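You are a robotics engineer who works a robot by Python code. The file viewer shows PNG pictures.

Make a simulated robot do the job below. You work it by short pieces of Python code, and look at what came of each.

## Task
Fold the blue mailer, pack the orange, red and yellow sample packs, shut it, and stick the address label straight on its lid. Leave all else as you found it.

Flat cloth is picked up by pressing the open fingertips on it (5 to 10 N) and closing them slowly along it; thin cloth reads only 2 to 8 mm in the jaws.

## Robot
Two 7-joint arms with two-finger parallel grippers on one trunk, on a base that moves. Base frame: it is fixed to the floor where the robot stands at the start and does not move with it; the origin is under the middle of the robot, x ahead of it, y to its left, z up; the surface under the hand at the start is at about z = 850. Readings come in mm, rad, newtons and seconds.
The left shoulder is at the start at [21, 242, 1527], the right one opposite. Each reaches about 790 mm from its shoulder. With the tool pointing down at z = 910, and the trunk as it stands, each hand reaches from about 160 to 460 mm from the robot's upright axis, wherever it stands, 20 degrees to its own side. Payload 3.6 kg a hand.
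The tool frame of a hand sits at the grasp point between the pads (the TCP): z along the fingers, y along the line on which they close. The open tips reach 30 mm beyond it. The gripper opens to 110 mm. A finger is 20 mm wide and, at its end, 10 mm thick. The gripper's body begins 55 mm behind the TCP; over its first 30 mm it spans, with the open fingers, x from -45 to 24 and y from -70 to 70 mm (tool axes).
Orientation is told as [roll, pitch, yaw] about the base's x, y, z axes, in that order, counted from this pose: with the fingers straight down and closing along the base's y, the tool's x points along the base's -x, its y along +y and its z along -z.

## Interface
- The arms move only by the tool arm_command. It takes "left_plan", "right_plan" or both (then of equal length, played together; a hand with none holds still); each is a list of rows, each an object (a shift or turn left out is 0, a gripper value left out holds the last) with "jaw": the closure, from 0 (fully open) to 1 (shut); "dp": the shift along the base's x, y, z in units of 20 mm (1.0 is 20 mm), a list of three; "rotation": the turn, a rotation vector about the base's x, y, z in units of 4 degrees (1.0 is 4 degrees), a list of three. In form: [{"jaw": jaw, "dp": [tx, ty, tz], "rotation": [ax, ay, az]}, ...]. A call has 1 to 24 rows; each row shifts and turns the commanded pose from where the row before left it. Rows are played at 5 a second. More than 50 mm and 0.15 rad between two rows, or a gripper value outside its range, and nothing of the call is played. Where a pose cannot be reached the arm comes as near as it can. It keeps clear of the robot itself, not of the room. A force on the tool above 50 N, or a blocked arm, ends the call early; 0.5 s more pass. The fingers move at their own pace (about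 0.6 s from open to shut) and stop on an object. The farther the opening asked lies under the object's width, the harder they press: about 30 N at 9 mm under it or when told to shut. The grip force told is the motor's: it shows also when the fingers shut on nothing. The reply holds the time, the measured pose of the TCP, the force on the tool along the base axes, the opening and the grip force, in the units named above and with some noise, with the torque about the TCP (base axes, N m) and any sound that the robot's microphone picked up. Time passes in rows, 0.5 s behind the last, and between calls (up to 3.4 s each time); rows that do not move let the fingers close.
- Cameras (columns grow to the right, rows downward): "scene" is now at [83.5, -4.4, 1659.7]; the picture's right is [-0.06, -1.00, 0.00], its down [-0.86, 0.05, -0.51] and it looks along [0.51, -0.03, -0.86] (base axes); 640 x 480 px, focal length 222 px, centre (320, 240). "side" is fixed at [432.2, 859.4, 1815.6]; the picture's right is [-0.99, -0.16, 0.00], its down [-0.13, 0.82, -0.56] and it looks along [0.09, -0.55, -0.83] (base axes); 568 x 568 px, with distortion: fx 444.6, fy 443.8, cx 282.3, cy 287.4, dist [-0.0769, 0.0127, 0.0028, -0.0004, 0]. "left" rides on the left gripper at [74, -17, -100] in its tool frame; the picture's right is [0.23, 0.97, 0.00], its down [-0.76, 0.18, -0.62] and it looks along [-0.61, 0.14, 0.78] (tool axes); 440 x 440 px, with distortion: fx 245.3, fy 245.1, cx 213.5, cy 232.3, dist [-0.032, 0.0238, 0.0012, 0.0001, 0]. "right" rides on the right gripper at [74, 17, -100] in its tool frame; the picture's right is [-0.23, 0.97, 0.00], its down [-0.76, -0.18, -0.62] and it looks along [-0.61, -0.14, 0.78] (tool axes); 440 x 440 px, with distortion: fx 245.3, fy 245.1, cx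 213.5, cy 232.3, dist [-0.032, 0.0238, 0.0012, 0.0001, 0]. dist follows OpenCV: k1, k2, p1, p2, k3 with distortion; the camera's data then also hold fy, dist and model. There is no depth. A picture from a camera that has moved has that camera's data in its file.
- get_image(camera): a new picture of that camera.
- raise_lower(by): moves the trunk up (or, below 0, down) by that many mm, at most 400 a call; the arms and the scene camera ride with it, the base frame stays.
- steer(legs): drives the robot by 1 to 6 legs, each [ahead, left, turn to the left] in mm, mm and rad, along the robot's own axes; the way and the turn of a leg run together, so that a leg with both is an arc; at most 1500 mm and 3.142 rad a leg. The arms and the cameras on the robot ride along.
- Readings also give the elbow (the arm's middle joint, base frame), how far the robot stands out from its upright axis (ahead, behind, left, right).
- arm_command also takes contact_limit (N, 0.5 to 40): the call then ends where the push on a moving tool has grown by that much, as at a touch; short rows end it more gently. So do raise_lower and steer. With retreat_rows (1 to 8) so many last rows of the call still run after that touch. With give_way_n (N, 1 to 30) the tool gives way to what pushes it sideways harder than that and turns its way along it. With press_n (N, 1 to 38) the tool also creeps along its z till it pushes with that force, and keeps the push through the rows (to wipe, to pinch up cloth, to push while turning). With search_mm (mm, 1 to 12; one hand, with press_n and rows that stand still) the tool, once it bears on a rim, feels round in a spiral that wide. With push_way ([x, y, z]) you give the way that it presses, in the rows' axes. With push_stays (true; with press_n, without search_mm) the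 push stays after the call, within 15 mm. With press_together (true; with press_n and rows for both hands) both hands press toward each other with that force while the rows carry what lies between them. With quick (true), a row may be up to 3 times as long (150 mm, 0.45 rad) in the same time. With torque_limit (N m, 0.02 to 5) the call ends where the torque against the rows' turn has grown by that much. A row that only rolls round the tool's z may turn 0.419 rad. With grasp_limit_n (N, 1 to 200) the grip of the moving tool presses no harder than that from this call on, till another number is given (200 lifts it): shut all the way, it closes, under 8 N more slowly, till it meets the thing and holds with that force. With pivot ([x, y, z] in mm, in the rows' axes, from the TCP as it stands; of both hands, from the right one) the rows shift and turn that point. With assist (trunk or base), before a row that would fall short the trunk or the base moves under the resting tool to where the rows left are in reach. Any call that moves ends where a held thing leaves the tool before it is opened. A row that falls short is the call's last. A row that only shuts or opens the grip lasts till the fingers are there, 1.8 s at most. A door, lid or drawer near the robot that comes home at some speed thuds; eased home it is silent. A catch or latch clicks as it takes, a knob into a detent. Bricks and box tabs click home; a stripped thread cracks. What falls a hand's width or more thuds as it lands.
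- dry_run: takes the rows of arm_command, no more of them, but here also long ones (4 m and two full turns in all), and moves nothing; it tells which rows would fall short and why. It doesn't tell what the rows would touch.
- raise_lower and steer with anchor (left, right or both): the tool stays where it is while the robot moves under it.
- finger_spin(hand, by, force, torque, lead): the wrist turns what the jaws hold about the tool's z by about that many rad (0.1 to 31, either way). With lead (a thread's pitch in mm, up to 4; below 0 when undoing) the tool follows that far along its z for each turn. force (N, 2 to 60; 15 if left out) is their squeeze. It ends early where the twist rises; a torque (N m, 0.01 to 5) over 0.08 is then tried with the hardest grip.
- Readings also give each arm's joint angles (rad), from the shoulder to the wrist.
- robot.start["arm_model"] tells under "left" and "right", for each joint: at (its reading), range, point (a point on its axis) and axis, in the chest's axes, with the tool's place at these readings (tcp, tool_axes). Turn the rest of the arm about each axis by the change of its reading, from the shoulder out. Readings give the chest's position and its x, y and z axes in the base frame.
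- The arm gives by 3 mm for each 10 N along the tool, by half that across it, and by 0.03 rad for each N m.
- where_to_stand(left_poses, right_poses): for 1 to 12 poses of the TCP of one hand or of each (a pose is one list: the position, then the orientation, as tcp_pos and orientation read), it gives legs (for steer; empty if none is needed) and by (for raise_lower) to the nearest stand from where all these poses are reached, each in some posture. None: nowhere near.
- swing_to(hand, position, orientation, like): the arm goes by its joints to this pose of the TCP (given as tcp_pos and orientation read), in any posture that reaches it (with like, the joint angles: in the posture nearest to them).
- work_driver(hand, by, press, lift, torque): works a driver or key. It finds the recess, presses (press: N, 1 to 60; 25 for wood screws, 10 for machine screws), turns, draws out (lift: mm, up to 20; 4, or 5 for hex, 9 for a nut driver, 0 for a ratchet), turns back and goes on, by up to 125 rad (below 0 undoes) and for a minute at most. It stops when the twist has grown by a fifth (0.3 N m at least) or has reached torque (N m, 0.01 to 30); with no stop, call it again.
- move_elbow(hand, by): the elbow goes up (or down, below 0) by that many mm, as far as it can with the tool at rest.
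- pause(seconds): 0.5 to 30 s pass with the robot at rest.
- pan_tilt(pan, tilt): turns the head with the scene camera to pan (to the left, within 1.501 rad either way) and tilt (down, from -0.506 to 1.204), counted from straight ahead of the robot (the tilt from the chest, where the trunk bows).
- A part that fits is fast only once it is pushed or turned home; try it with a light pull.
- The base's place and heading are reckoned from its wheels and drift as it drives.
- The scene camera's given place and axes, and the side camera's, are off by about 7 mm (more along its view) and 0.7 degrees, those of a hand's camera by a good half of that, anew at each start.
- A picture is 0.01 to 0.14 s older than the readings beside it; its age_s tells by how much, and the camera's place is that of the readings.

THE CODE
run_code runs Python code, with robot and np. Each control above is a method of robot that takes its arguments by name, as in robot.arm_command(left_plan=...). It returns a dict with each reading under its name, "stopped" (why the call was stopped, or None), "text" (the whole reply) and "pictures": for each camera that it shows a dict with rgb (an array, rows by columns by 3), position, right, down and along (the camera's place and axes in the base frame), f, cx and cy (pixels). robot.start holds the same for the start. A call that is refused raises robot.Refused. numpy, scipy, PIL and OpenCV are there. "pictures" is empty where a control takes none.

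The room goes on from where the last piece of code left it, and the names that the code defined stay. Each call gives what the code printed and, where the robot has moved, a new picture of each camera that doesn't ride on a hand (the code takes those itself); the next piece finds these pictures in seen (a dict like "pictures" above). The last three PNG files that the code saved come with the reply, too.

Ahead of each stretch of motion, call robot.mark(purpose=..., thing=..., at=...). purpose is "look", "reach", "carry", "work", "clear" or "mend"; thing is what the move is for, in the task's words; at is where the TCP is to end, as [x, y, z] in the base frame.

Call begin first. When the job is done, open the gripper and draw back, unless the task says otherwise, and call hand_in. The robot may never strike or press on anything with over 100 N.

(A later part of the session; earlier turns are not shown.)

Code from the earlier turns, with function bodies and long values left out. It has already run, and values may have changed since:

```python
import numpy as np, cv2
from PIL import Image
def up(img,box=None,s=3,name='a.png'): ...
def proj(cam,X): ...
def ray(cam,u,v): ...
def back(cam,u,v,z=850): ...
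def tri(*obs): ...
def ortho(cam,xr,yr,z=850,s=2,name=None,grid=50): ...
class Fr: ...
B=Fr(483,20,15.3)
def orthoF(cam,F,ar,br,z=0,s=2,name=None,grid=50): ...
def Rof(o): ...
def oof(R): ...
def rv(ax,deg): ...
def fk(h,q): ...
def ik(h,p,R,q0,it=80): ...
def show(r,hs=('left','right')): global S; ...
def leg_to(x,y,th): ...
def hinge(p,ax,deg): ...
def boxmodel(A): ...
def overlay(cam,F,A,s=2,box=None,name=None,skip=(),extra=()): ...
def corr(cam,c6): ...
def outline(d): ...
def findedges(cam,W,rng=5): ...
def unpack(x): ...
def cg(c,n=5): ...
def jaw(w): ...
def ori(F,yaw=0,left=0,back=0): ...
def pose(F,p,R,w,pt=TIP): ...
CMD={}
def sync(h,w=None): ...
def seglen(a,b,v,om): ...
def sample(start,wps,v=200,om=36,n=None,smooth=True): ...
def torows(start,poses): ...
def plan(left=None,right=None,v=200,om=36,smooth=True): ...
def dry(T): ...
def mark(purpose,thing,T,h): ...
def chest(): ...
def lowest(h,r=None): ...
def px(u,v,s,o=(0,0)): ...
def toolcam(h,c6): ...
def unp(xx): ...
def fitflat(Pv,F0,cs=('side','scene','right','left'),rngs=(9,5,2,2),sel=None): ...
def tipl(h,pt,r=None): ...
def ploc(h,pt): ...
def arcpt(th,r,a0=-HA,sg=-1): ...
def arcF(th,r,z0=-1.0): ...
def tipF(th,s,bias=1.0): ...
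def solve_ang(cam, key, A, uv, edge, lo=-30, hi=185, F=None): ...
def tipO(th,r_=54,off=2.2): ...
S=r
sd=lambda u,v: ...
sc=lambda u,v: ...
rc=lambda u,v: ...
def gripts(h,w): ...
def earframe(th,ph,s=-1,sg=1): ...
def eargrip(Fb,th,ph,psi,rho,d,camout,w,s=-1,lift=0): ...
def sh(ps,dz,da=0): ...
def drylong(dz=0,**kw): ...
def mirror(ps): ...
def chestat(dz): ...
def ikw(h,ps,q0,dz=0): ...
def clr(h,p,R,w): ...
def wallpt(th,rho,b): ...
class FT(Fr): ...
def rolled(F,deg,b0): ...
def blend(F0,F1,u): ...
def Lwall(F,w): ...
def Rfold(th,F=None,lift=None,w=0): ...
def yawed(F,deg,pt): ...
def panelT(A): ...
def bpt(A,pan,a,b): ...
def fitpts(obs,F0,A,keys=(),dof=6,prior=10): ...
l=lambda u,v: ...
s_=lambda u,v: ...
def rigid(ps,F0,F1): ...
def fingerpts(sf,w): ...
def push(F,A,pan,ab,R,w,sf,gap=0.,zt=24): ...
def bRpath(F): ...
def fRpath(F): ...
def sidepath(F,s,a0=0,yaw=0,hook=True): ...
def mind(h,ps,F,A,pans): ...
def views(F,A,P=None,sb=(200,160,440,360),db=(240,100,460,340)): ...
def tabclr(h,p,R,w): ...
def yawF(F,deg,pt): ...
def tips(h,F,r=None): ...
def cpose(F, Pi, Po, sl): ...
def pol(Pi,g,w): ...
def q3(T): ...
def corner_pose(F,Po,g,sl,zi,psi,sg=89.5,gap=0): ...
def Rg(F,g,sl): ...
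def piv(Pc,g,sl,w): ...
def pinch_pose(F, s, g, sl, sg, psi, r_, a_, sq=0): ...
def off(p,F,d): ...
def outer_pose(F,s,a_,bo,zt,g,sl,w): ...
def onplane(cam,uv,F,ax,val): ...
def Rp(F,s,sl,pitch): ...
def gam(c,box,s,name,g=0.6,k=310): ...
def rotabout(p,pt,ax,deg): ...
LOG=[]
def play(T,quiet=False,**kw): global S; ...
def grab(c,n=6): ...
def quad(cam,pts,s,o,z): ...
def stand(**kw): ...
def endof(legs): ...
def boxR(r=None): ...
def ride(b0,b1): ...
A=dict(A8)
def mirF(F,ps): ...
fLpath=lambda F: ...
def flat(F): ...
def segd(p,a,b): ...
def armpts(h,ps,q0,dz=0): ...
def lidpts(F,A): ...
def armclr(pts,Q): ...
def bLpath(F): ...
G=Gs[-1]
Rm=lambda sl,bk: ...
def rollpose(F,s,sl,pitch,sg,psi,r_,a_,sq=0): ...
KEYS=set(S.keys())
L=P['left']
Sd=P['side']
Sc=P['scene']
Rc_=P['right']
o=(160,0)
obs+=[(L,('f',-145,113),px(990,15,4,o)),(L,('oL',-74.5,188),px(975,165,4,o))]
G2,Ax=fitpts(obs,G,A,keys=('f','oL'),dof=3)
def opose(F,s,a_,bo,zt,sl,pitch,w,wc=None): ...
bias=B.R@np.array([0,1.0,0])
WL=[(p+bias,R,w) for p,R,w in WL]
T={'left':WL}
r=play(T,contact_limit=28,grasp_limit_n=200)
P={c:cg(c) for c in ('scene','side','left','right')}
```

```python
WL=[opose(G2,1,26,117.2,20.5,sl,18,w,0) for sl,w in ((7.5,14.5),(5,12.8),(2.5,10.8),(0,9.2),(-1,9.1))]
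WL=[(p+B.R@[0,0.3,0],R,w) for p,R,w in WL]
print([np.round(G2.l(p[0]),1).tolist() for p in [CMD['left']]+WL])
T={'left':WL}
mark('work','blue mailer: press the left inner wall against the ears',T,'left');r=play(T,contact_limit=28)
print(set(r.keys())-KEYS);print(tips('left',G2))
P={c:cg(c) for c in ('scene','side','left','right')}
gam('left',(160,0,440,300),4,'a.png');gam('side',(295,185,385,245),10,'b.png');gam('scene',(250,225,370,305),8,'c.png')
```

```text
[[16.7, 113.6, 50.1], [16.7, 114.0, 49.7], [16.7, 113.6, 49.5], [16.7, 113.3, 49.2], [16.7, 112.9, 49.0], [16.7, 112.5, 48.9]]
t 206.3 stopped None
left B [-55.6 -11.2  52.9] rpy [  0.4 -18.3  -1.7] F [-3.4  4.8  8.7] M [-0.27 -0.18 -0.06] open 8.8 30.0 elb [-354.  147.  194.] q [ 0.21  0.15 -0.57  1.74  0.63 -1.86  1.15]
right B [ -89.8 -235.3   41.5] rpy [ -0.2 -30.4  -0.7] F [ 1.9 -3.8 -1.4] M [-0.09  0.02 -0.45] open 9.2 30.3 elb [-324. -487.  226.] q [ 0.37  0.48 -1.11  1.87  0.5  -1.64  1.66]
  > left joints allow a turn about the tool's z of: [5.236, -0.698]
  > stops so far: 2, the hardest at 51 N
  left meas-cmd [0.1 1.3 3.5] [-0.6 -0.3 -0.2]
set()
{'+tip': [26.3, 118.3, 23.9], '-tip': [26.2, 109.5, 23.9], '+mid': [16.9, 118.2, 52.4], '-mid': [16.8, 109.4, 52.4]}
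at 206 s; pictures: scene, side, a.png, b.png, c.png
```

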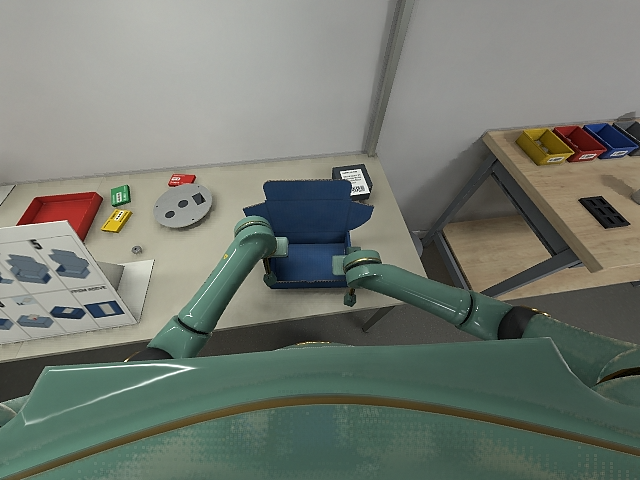

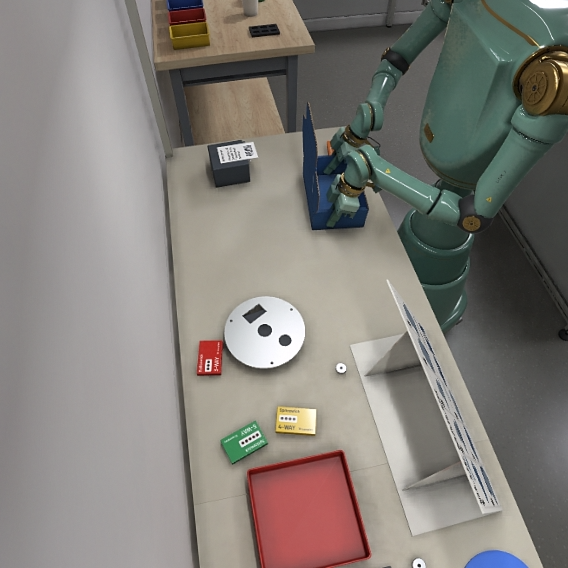

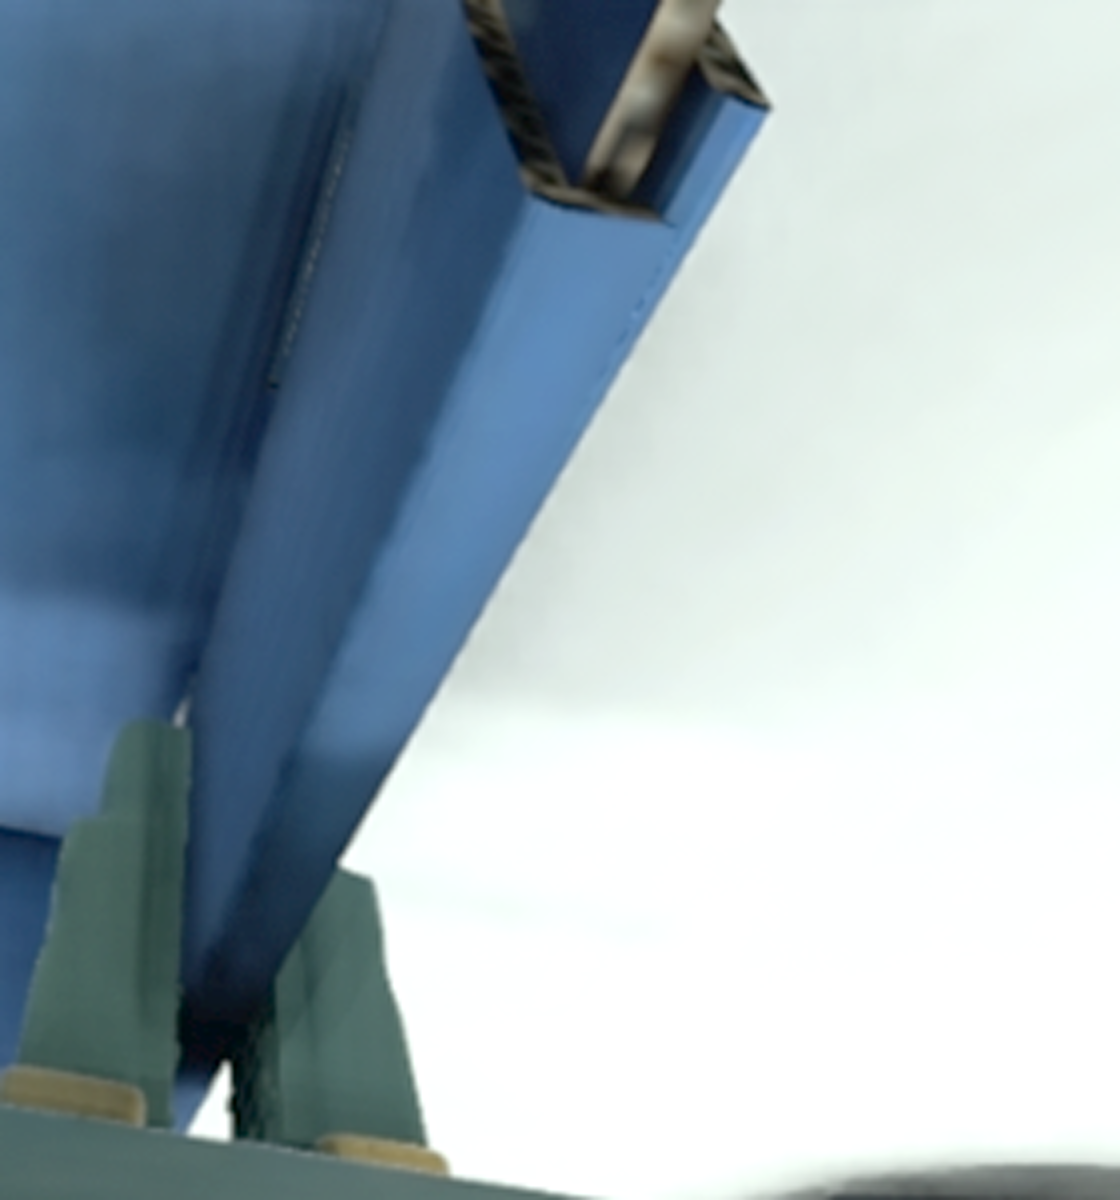

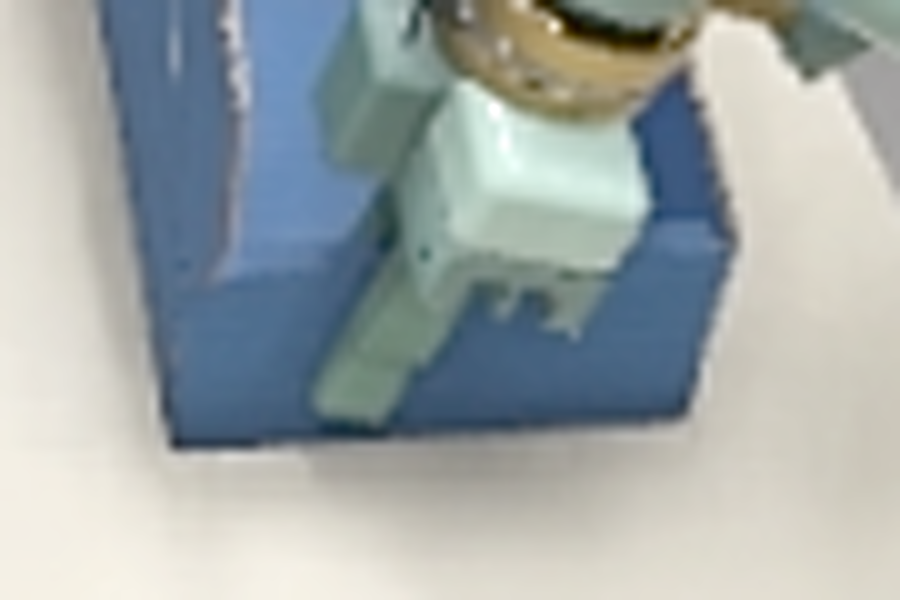

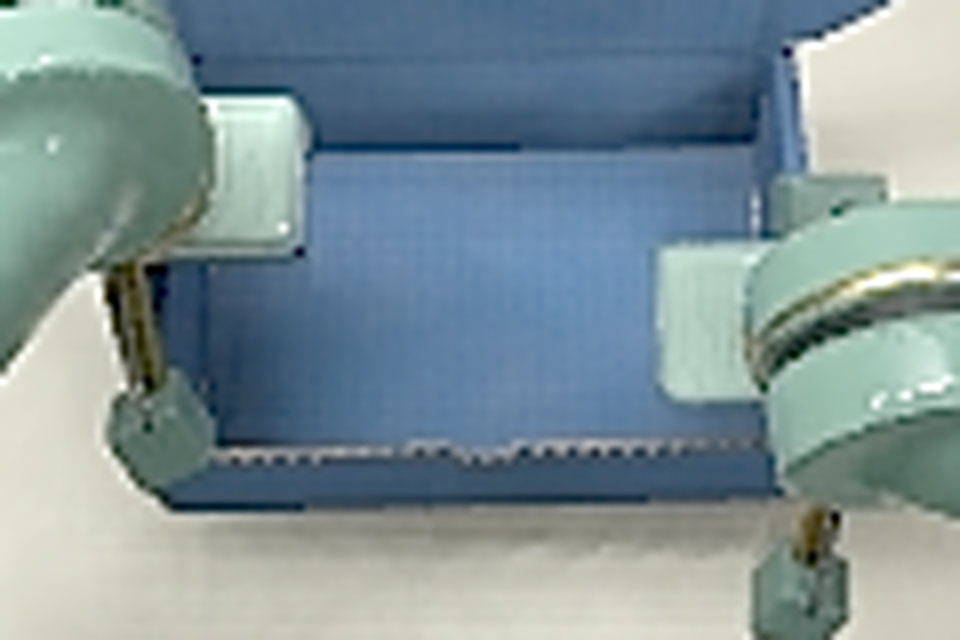

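```python
def spine(cam,F,pts,o=(160,0),s=4):
    q=[onplane(cam,px(*uv,s,o),F,0,val) for uv,val in zip(pts,(-74.5,-71,-71))]
    d=q[2]-q[1];print('outer corner',q[0],'notch',q[1],'inner',q[2],'slope',round(float(np.degrees(np.arctan2(d[2],abs(d[1])))),1),'rise over corner',round(float(q[2][2]-q[0][2]),1))
G3=FT(G2.w([-0.5,0.7,0]),G2.R)
spine(P['left'],G3,[(772,108),(668,224),(528,198)])
print(onplane(P['left'],px(348,130,4,(160,0)),G3,2,2.3),onplane(P['left'],px(278,380,4,(160,0)),G3,2,2.3),onplane(P['left'],px(335,100,4,(160,0)),G3,2,2.3))
print(np.round(G3.l(np.array(S['left_tcp_pos'])+Rof(S['left_orientation'])@[24,0,-55]),1))
print(LOG[-1])
```

```text
outer corner [-74.5 116.6  69. ] notch [-71.  113.2  73.4] inner [-71.  106.6  75.3] slope 16.1 rise over corner 6.3
[-50.4 106.6   2.3] [-25.  106.5   2.3] [-52.3 104.6   2.3]
[-22.7 113.   97.1]
clock: 206.3
left_tcp_pos: [432.3, -5.5, 902.9]
left_orientation: [0.007, -0.319, 0.238]
left_contact_force: [-4.5, 3.7, 8.7]
left_moment: [-0.21, -0.24, -0.06]
left_opening: 8.8
left_finger_force: 30.0
left_joint angles: [0.208, 0.148, -0.572, 1.745, 0.634, -1.862, 1.152]
left_elbow: [103.1, 68.8, 1044.2]
right_tcp_pos: [458.5, -230.7, 891.5]
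right_orientation: [-0.003, -0.53, 0.255]
right_contact_force: [2.8, -3.2, -1.4]
right_moment: [-0.09, 0.0, -0.45]
right_opening: 9.2
right_finger_force: 30.3
right_joint angles: [0.367, 0.475, -1.114, 1.871, 0.503, -1.635, 1.665]
right_elbow: [299.0, -535.4, 1076.2]
left joints allow a turn about the tool's z of: [5.236, -0.698]
trunk travel left (down, up): [-461.0, 302.0]
robot x, y, heading: [68.1, -223.9, 0.27]
stands out: [434.0, 294.0, 337.0, 431.0]
chest position: [83.1, -219.7, 1348.2]
chest axes: [[0.9637, 0.2638, -0.0417], [-0.264, 0.9645, 0.0], [0.0402, 0.011, 0.9991]]
head pan, tilt: [-0.059, 1.038]
stops so far: 2, the hardest at 51 N
at 206 s; pictures: none, as the robot has not moved
```

```python
c=CMD['left'];top=G2.w([10,117.3,74])
WL=[rotabout(c,top,G2.R@[1,0,0],d) for d in (1.2,2.6,4,4.5)]
WL=[(p+G2.R@[0,0.5,0.5],R,w) for p,R,w in WL]
T={'left':WL}
mark('work','blue mailer: press the left inner wall against the ears',T,'left');r=play(T,contact_limit=28)
print(set(r.keys())-KEYS);print(tips('left',G2))
P={c:cg(c) for c in ('scene','side','left','right')}
gam('left',(160,0,440,300),4,'a.png');gam('side',(295,185,385,245),10,'b.png');gam('scene',(250,225,370,305),8,'c.png')
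```

```text
t 207.4 stopped None
left B [-55.7 -11.3  52.9] rpy [  2.5 -18.2  -2.6] F [-1.6  2.2  5.8] M [-1.52 -0.12 -0.25] open 9.8 30.4 elb [-352.  142.  197.] q [ 0.21  0.14 -0.58  1.74  0.61 -1.89  1.16]
right B [ -89.7 -235.4   41.2] rpy [ -0.2 -30.4  -0.7] F [ 2.2 -4.2 -2.1] M [-0.05  0.07 -0.43] open 9.2 30.3 elb [-324. -487.  226.] q [ 0.37  0.48 -1.11  1.87  0.5  -1.63  1.66]
  > left joints allow a turn about the tool's z of: [5.236, -0.698]
  > stops so far: 2, the hardest at 51 N
  left meas-cmd [ 0.1 -1.2  3.3] [-3.1 -0.1 -0.5]
set()
{'+tip': [26.2, 119.7, 24.1], '-tip': [26.1, 109.9, 23.7], '+mid': [16.9, 118.6, 52.6], '-mid': [16.8, 108.8, 52.2]}
at 207 s; pictures: scene, side, a.png, b.png, c.png
```

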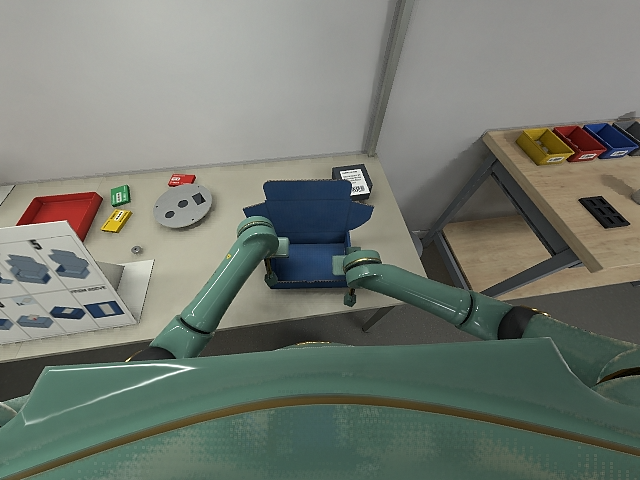

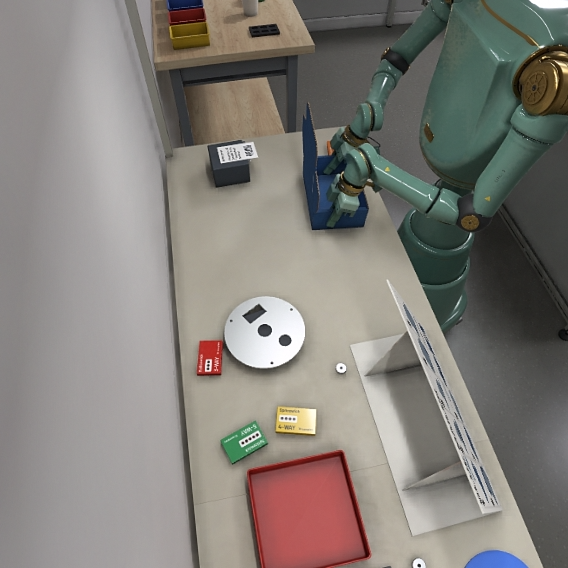

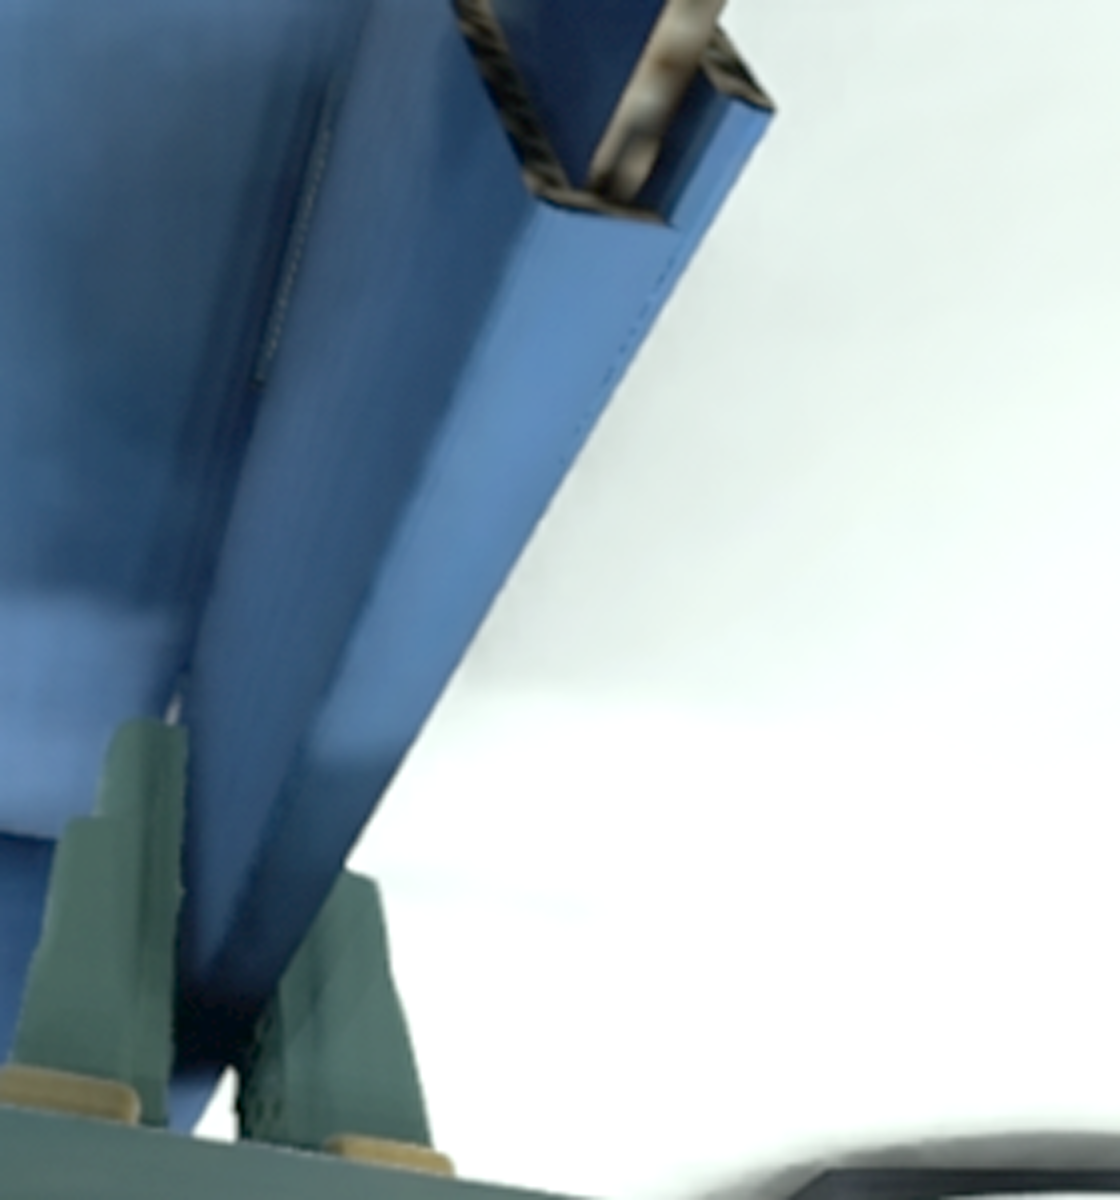

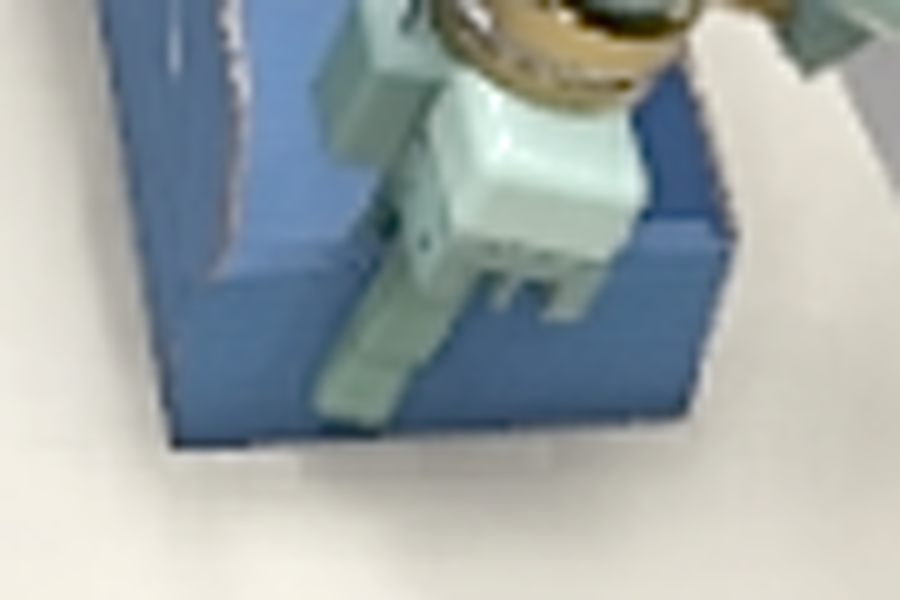

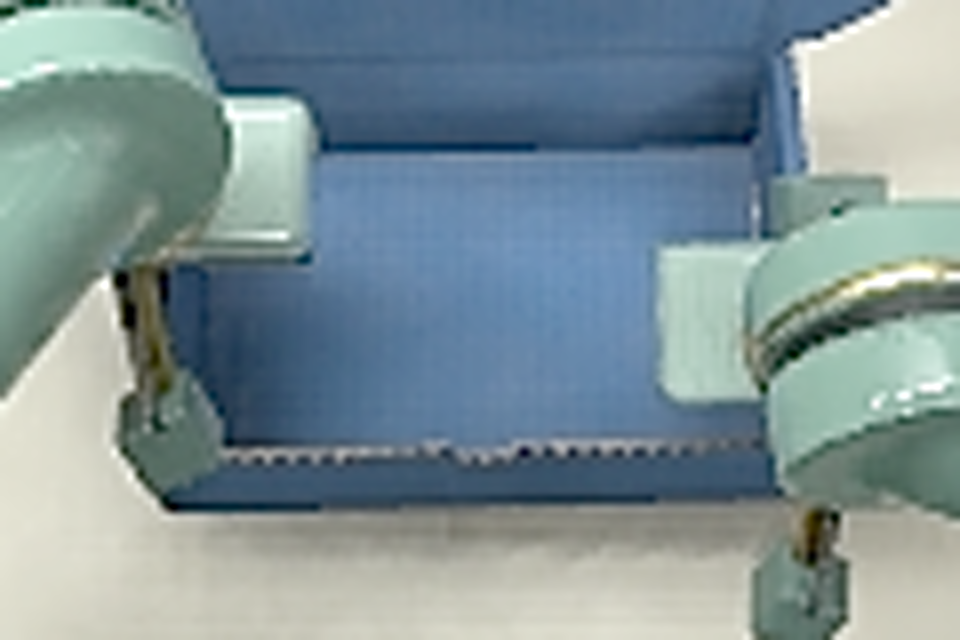

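```python
WL=[pose(G3,[17,112.6,z],Rp(G3,1,sl,pt),0,pt=[0,0,0]) for z,sl,pt in ((50,-3,21),(48.5,-2.5,26),(45.5,-2.5,31),(42.5,-2.5,32))]
for p in WL: print(np.round(G3.l(p[0]+p[1]@[24,0,-55]),1),np.round(G3.l(p[0]+p[1]@[10,0,30]),1))
T={'left':[CMD['left']]+WL}
if dry(T):
    mark('work','blue mailer: press the left wall down into its slots',T,'left');r=play(T,grasp_limit_n=8)
    print(set(r.keys())-KEYS)
    if not r['stopped']:
        r=robot.arm_command(left_plan=[{'jaw':1.0}]*9,press_n=34,push_way=[0,0,-1]);LOG.append(r['text']);show(r);print(set(r.keys())-KEYS)
    print(tips('left',G3));print(np.round(G3.l(np.array(S['left_tcp_pos'])+Rof(S['left_orientation'])@[24,0,-55]),1))
    P={c:cg(c) for c in ('scene','side','left','right')}
    gam('left',(130,0,410,300),4,'a.png');gam('side',(295,185,385,245),10,'b.png');gam('scene',(250,225,370,305),8,'c.png')
```

```text
[-25.1 110.4  92.7] [ 18.4 114.3  18.5]
[-28.7 110.9  87.4] [ 21.2 114.   17.2]
[-31.9 111.1  80.3] [ 23.9 113.9  14.7]
[-32.5 111.1  76.4] [ 24.4 113.9  11.8]
5 rows: every row is in reach
  !! heard: click, click
t 208.6 stopped None
left B [-54.4 -10.5  45.4] rpy [  2.4 -31.9  -2.6] F [0.9 3.5 6.9] M [-0.32  0.08 -0.13] open 11.0 5.5 elb [-375.  173.  194.] q [ 0.15  0.25 -0.71  1.8   0.33 -1.56  1.19]
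right B [ -90.  -235.2   41.5] rpy [ -0.2 -30.3  -0.3] F [ 1.6 -3.3 -0.5] M [-0.08 -0.08 -0.26] open 9.1 30.2 elb [-326. -490.  229.] q [ 0.37  0.48 -1.12  1.87  0.5  -1.63  1.66]
  > left joints allow a turn about the tool's z of: [5.585, -1.047]
  > heard: click, click
  > stops so far: 2, the hardest at 51 N
  left meas-cmd [1.6 1.2 2.4] [-0.5  0.1 -0.1]
{'heard'}
t 210.6 stopped None
left B [-56.3 -10.9  36.6] rpy [  2.  -30.7  -2.6] F [-2.7  6.5 35.5] M [-0.26  1.28  0.1 ] open 10.1 8.0 elb [-371.  175.  193.] q [ 0.16  0.25 -0.7   1.76  0.35 -1.54  1.18]
right B [ -90.3 -236.    41.6] rpy [ -0.2 -30.3  -0.6] F [ 2.5 -3.8 -1.5] M [-0.12  0.09 -0.35] open 9.1 29.3 elb [-321. -486.  227.] q [ 0.37  0.48 -1.12  1.87  0.5  -1.63  1.66]
  > left joints allow a turn about the tool's z of: [5.585, -1.047]
  > stops so far: 2, the hardest at 51 N
{'left_mean force', 'right_mean force'}
{'+tip': [32.0, 119.1, 10.5], '-tip': [32.0, 109.0, 10.2], '+mid': [16.7, 118.4, 36.3], '-mid': [16.7, 108.3, 35.9]}
[-32.  112.6  71.1]
at 211 s; pictures: scene, side, a.png, b.png, c.png
```

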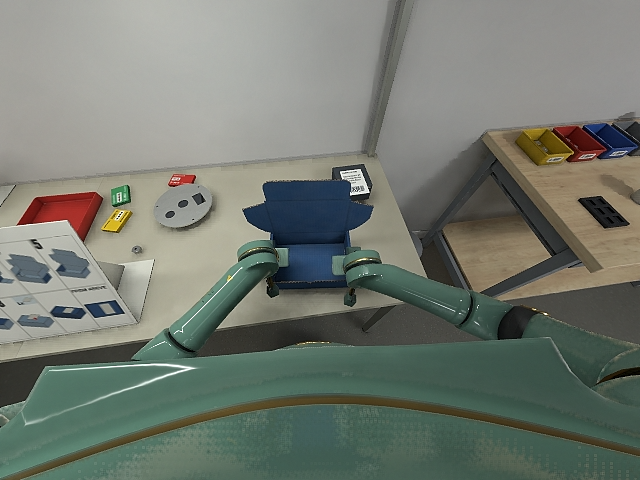

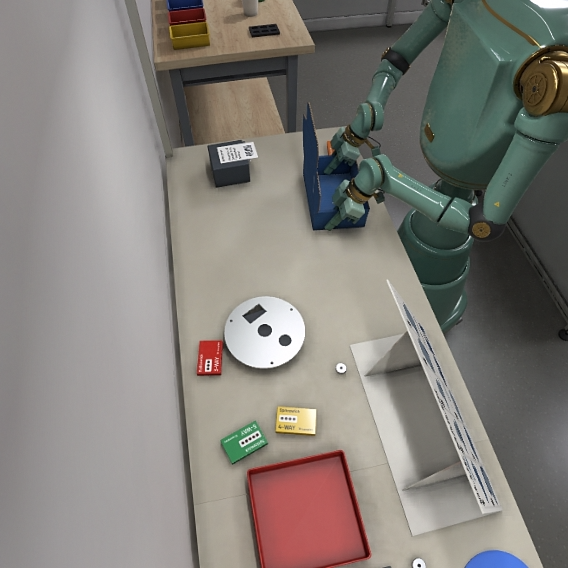

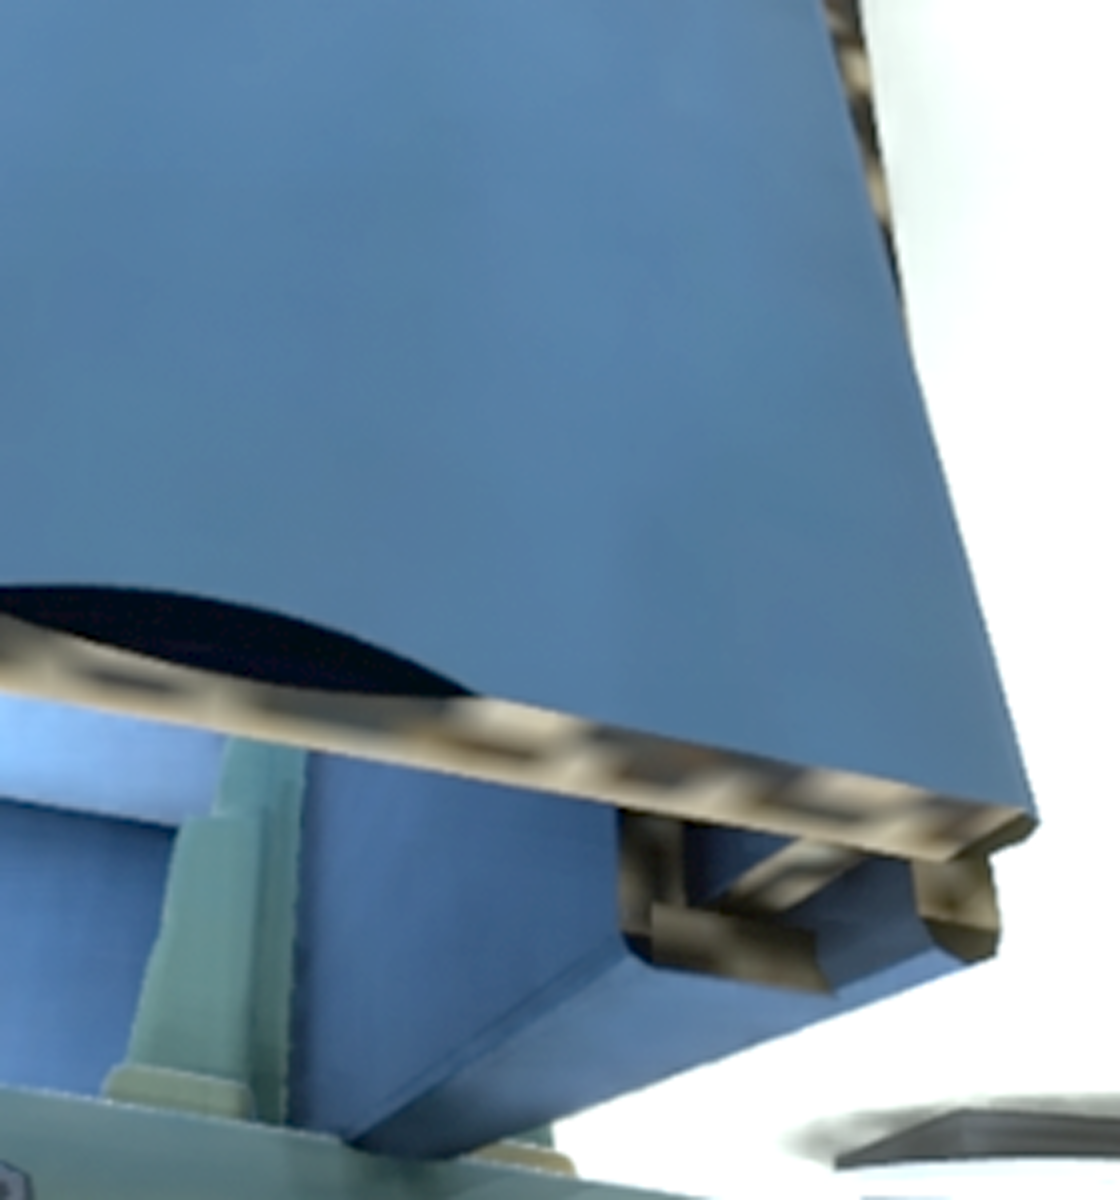

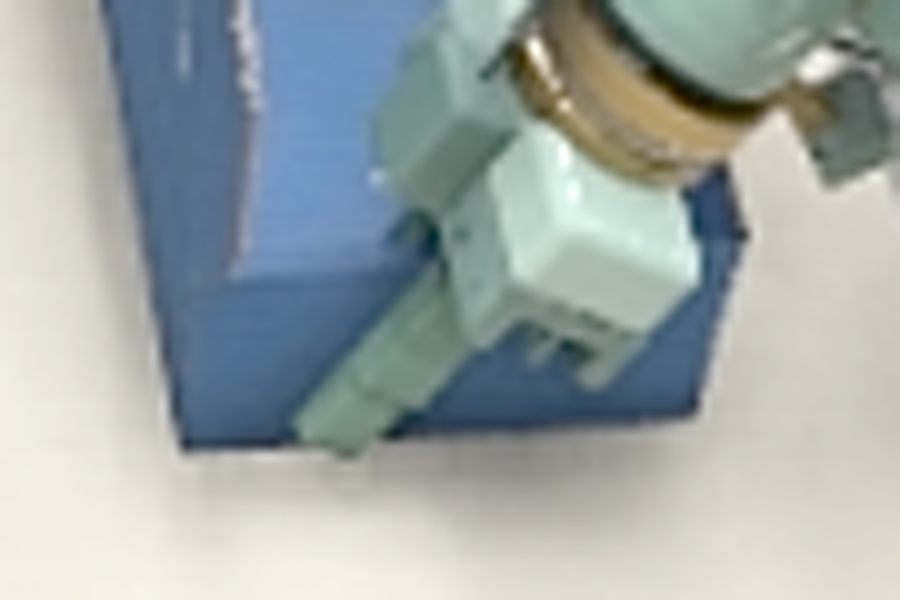

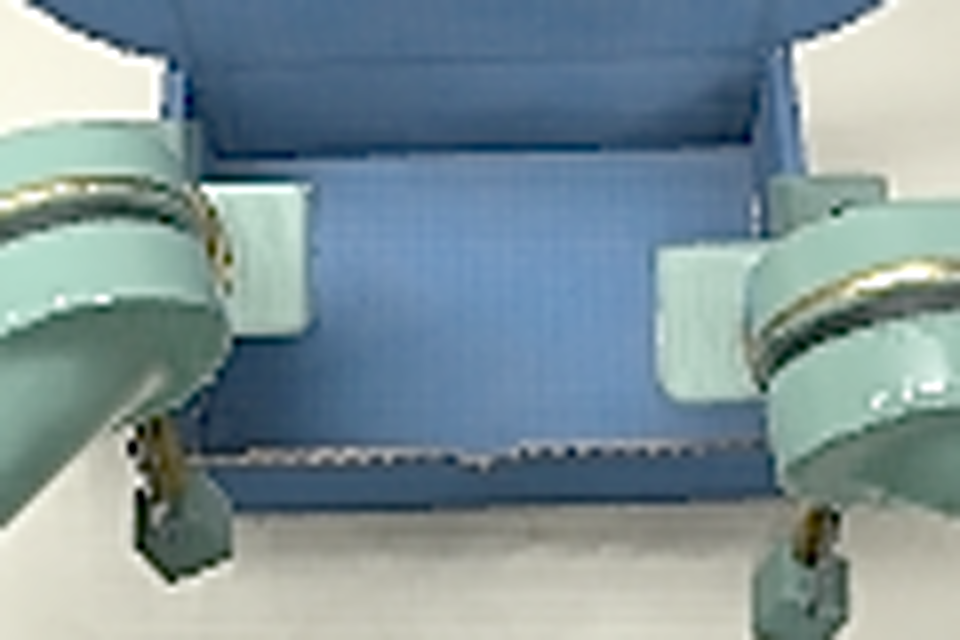

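```python
r=robot.get_image(camera='left');print(r['text'][:900])
gam('left',(260,170,410,280),8,'a.png');gam('right',(150,205,300,315),8,'b.png')
im=grab('side',20)['rgb'][150:200,305:365].astype(float);up(np.clip((im/255)**0.5*400,0,255).astype(np.uint8),None,14,'c.png')
```

```text
taken
at 211 s; pictures: a.png, b.png, c.png
```

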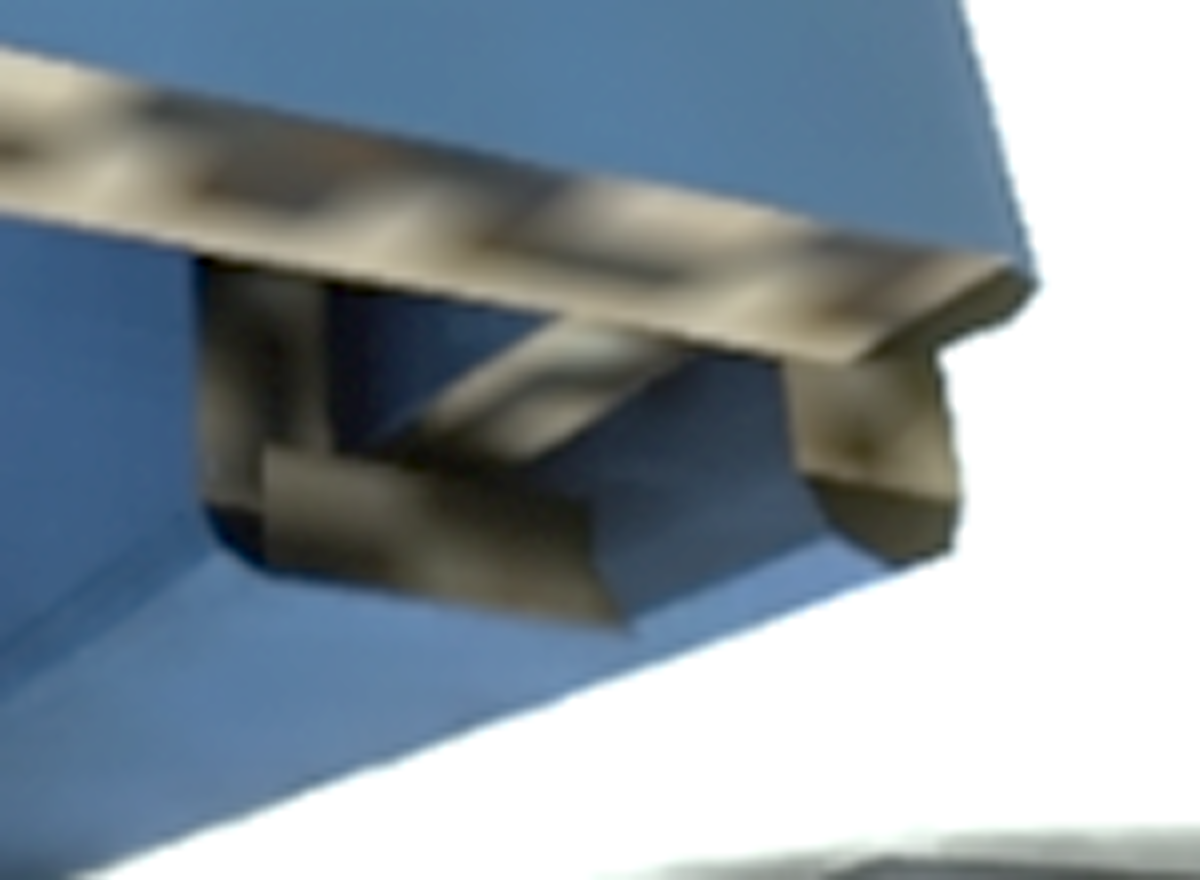

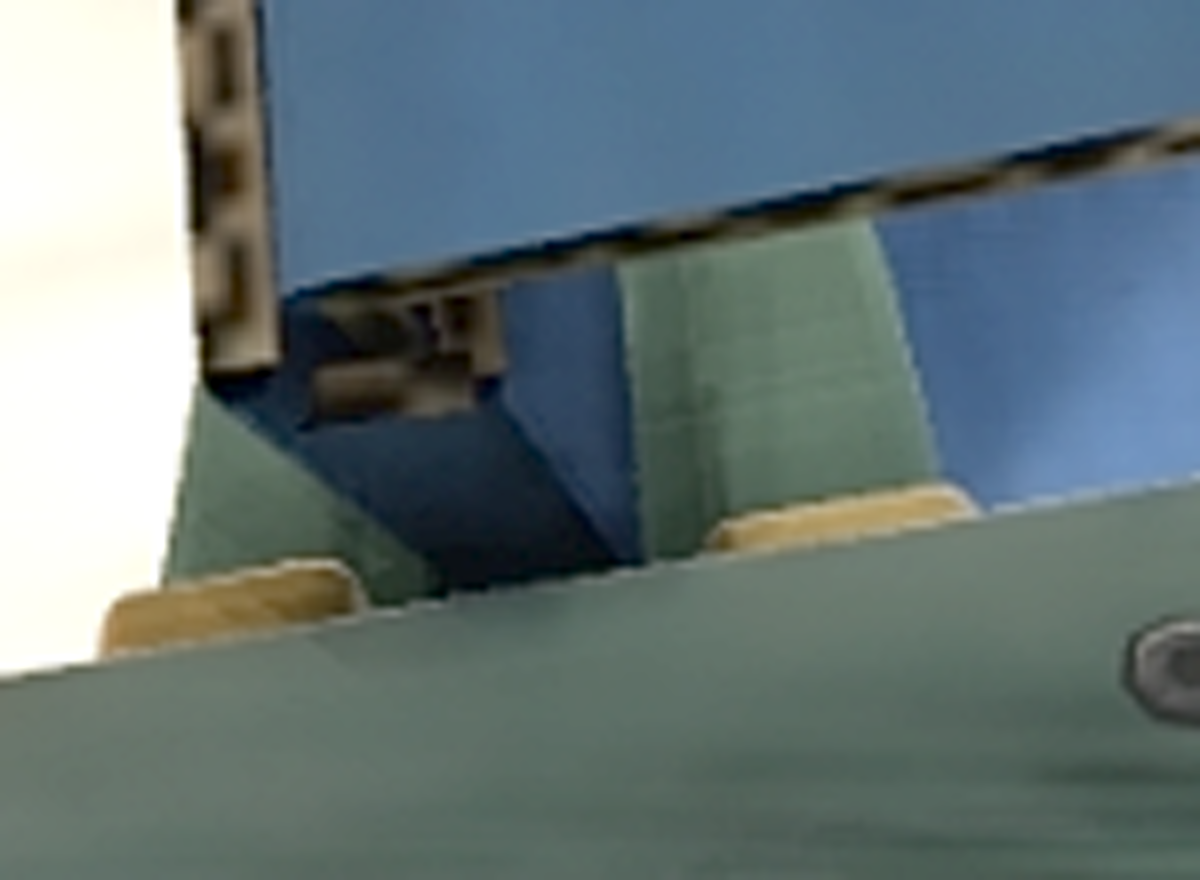

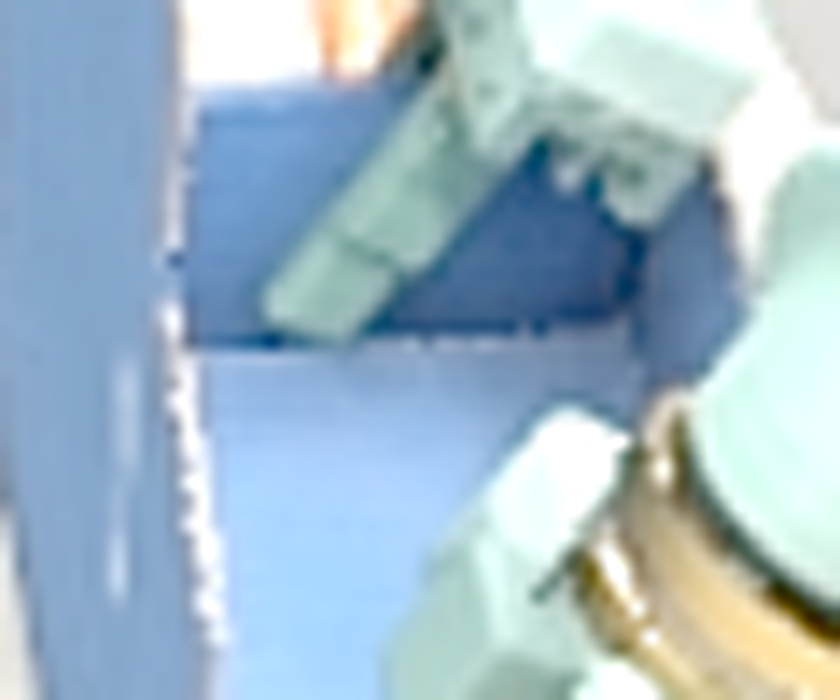

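```python
L=cg('left');Rc_=cg('right')
def slope(cam,F,p,q,o,s,aval):
    u=np.array([(lambda o_,d:o_+d*(aval-o_[0])/d[0])(F.l(cam['position']),ray(cam,*px(*uv,s,o))@F.R) for uv in (p,q)])
    d=u[1]-u[0];return np.round(u,1).tolist(),round(float(np.degrees(np.arctan2(d[2],abs(d[1])))),1),round(float(np.linalg.norm(d)),1)
G4=FT(G3.w([-1.2,0,0]),G3.R)
print('L spine',slope(L,G4,(632,632),(270,575),(260,170),8,-71),slope(L,G4,(592,503),(268,443),(260,170),8,-71))
print('L front',slope(L,G4,(850,365),(0,212),(260,170),8,-77))
print('R spine',slope(Rc_,G4,(310,425),(472,410),(150,205),8,-71),slope(Rc_,G4,(315,372),(470,355),(150,205),8,-71))
print('R front',slope(Rc_,G4,(330,310),(1200,165),(150,205),8,-77))
print(np.round(G4.l(L['position']),1),np.round(G4.l(Rc_['position']),1))
```

```text
L spine ([[-71.0, 113.9, 73.1], [-71.0, 107.8, 73.2]], 0.2, 6.1) ([[-71.0, 113.4, 71.0], [-71.0, 107.8, 71.0]], -0.7, 5.6)
L front ([[-77.0, 112.9, 71.4], [-77.0, 101.1, 71.5]], 0.6, 11.7)
R spine ([[-71.0, -114.7, 74.7], [-71.0, -109.3, 75.1]], 4.6, 5.4) ([[-71.0, -114.4, 72.9], [-71.0, -109.1, 73.3]], 3.9, 5.2)
R front ([[-77.0, -112.2, 73.1], [-77.0, -86.6, 73.5]], 0.9, 25.6)
[-96.7  93.8  83.5] [-131.1  -98.7   93.5]
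at 211 s; pictures: none, as the robot has not moved
```

```python
P={c:cg(c,10) for c in ('scene','side')}
im=orthoF(P['side'],B,(-60,380),(180,660),z=14,s=2,name='a.png')
im=orthoF(P['side'],B,(-230,-30),(-440,-240),z=14,s=4);im2=orthoF(P['scene'],B,(-230,-30),(-440,-240),z=14,s=4)
Image.fromarray(np.hstack([im,im2])).save('b.png')
x,Rr,pts,axs=fk('left',S['left_joint angles']);c,Rc=chest();W=B.l(pts@Rc.T+c);print(np.round(W),np.round(B.l(Rc@x+c)))
print('upper',np.linalg.norm(pts[3]-pts[1]),'fore',np.linalg.norm(pts[5]-pts[3]),'hand',np.linalg.norm(x-pts[5]))
x,Rr,pts,axs=fk('left',[0,0,0,0.07,0,0,0]);print(np.round(pts),np.round(axs,2),np.round(x))
```

```text
[[-431.   47.  497.]
 [-431.  115.  497.]
 [-421.  138.  407.]
 [-373.  173.  195.]
 [-297.  116.  178.]
 [-152.  -14.  200.]
 [-124.  -13.  153.]] [-56. -12.  37.]
upper 313.31344148756637 fore 289.4286164212542 hand 190.00094678014227
[[  19.  174.    0.]
 [  19.  242.    0.]
 [  20.  242.  -93.]
 [  49.  242. -312.]
 [  26.  242. -406.]
 [  40.  242. -601.]
 [  44.  242. -656.]] [[ 0.   -1.    0.  ]
 [ 1.    0.    0.  ]
 [-0.   -0.    1.  ]
 [-0.   -1.   -0.  ]
 [-0.07 -0.    1.  ]
 [-0.04 -0.87  0.5 ]
 [-0.07 -0.    1.  ]] [  53.  242. -791.]
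at 211 s; pictures: a.png, b.png
```

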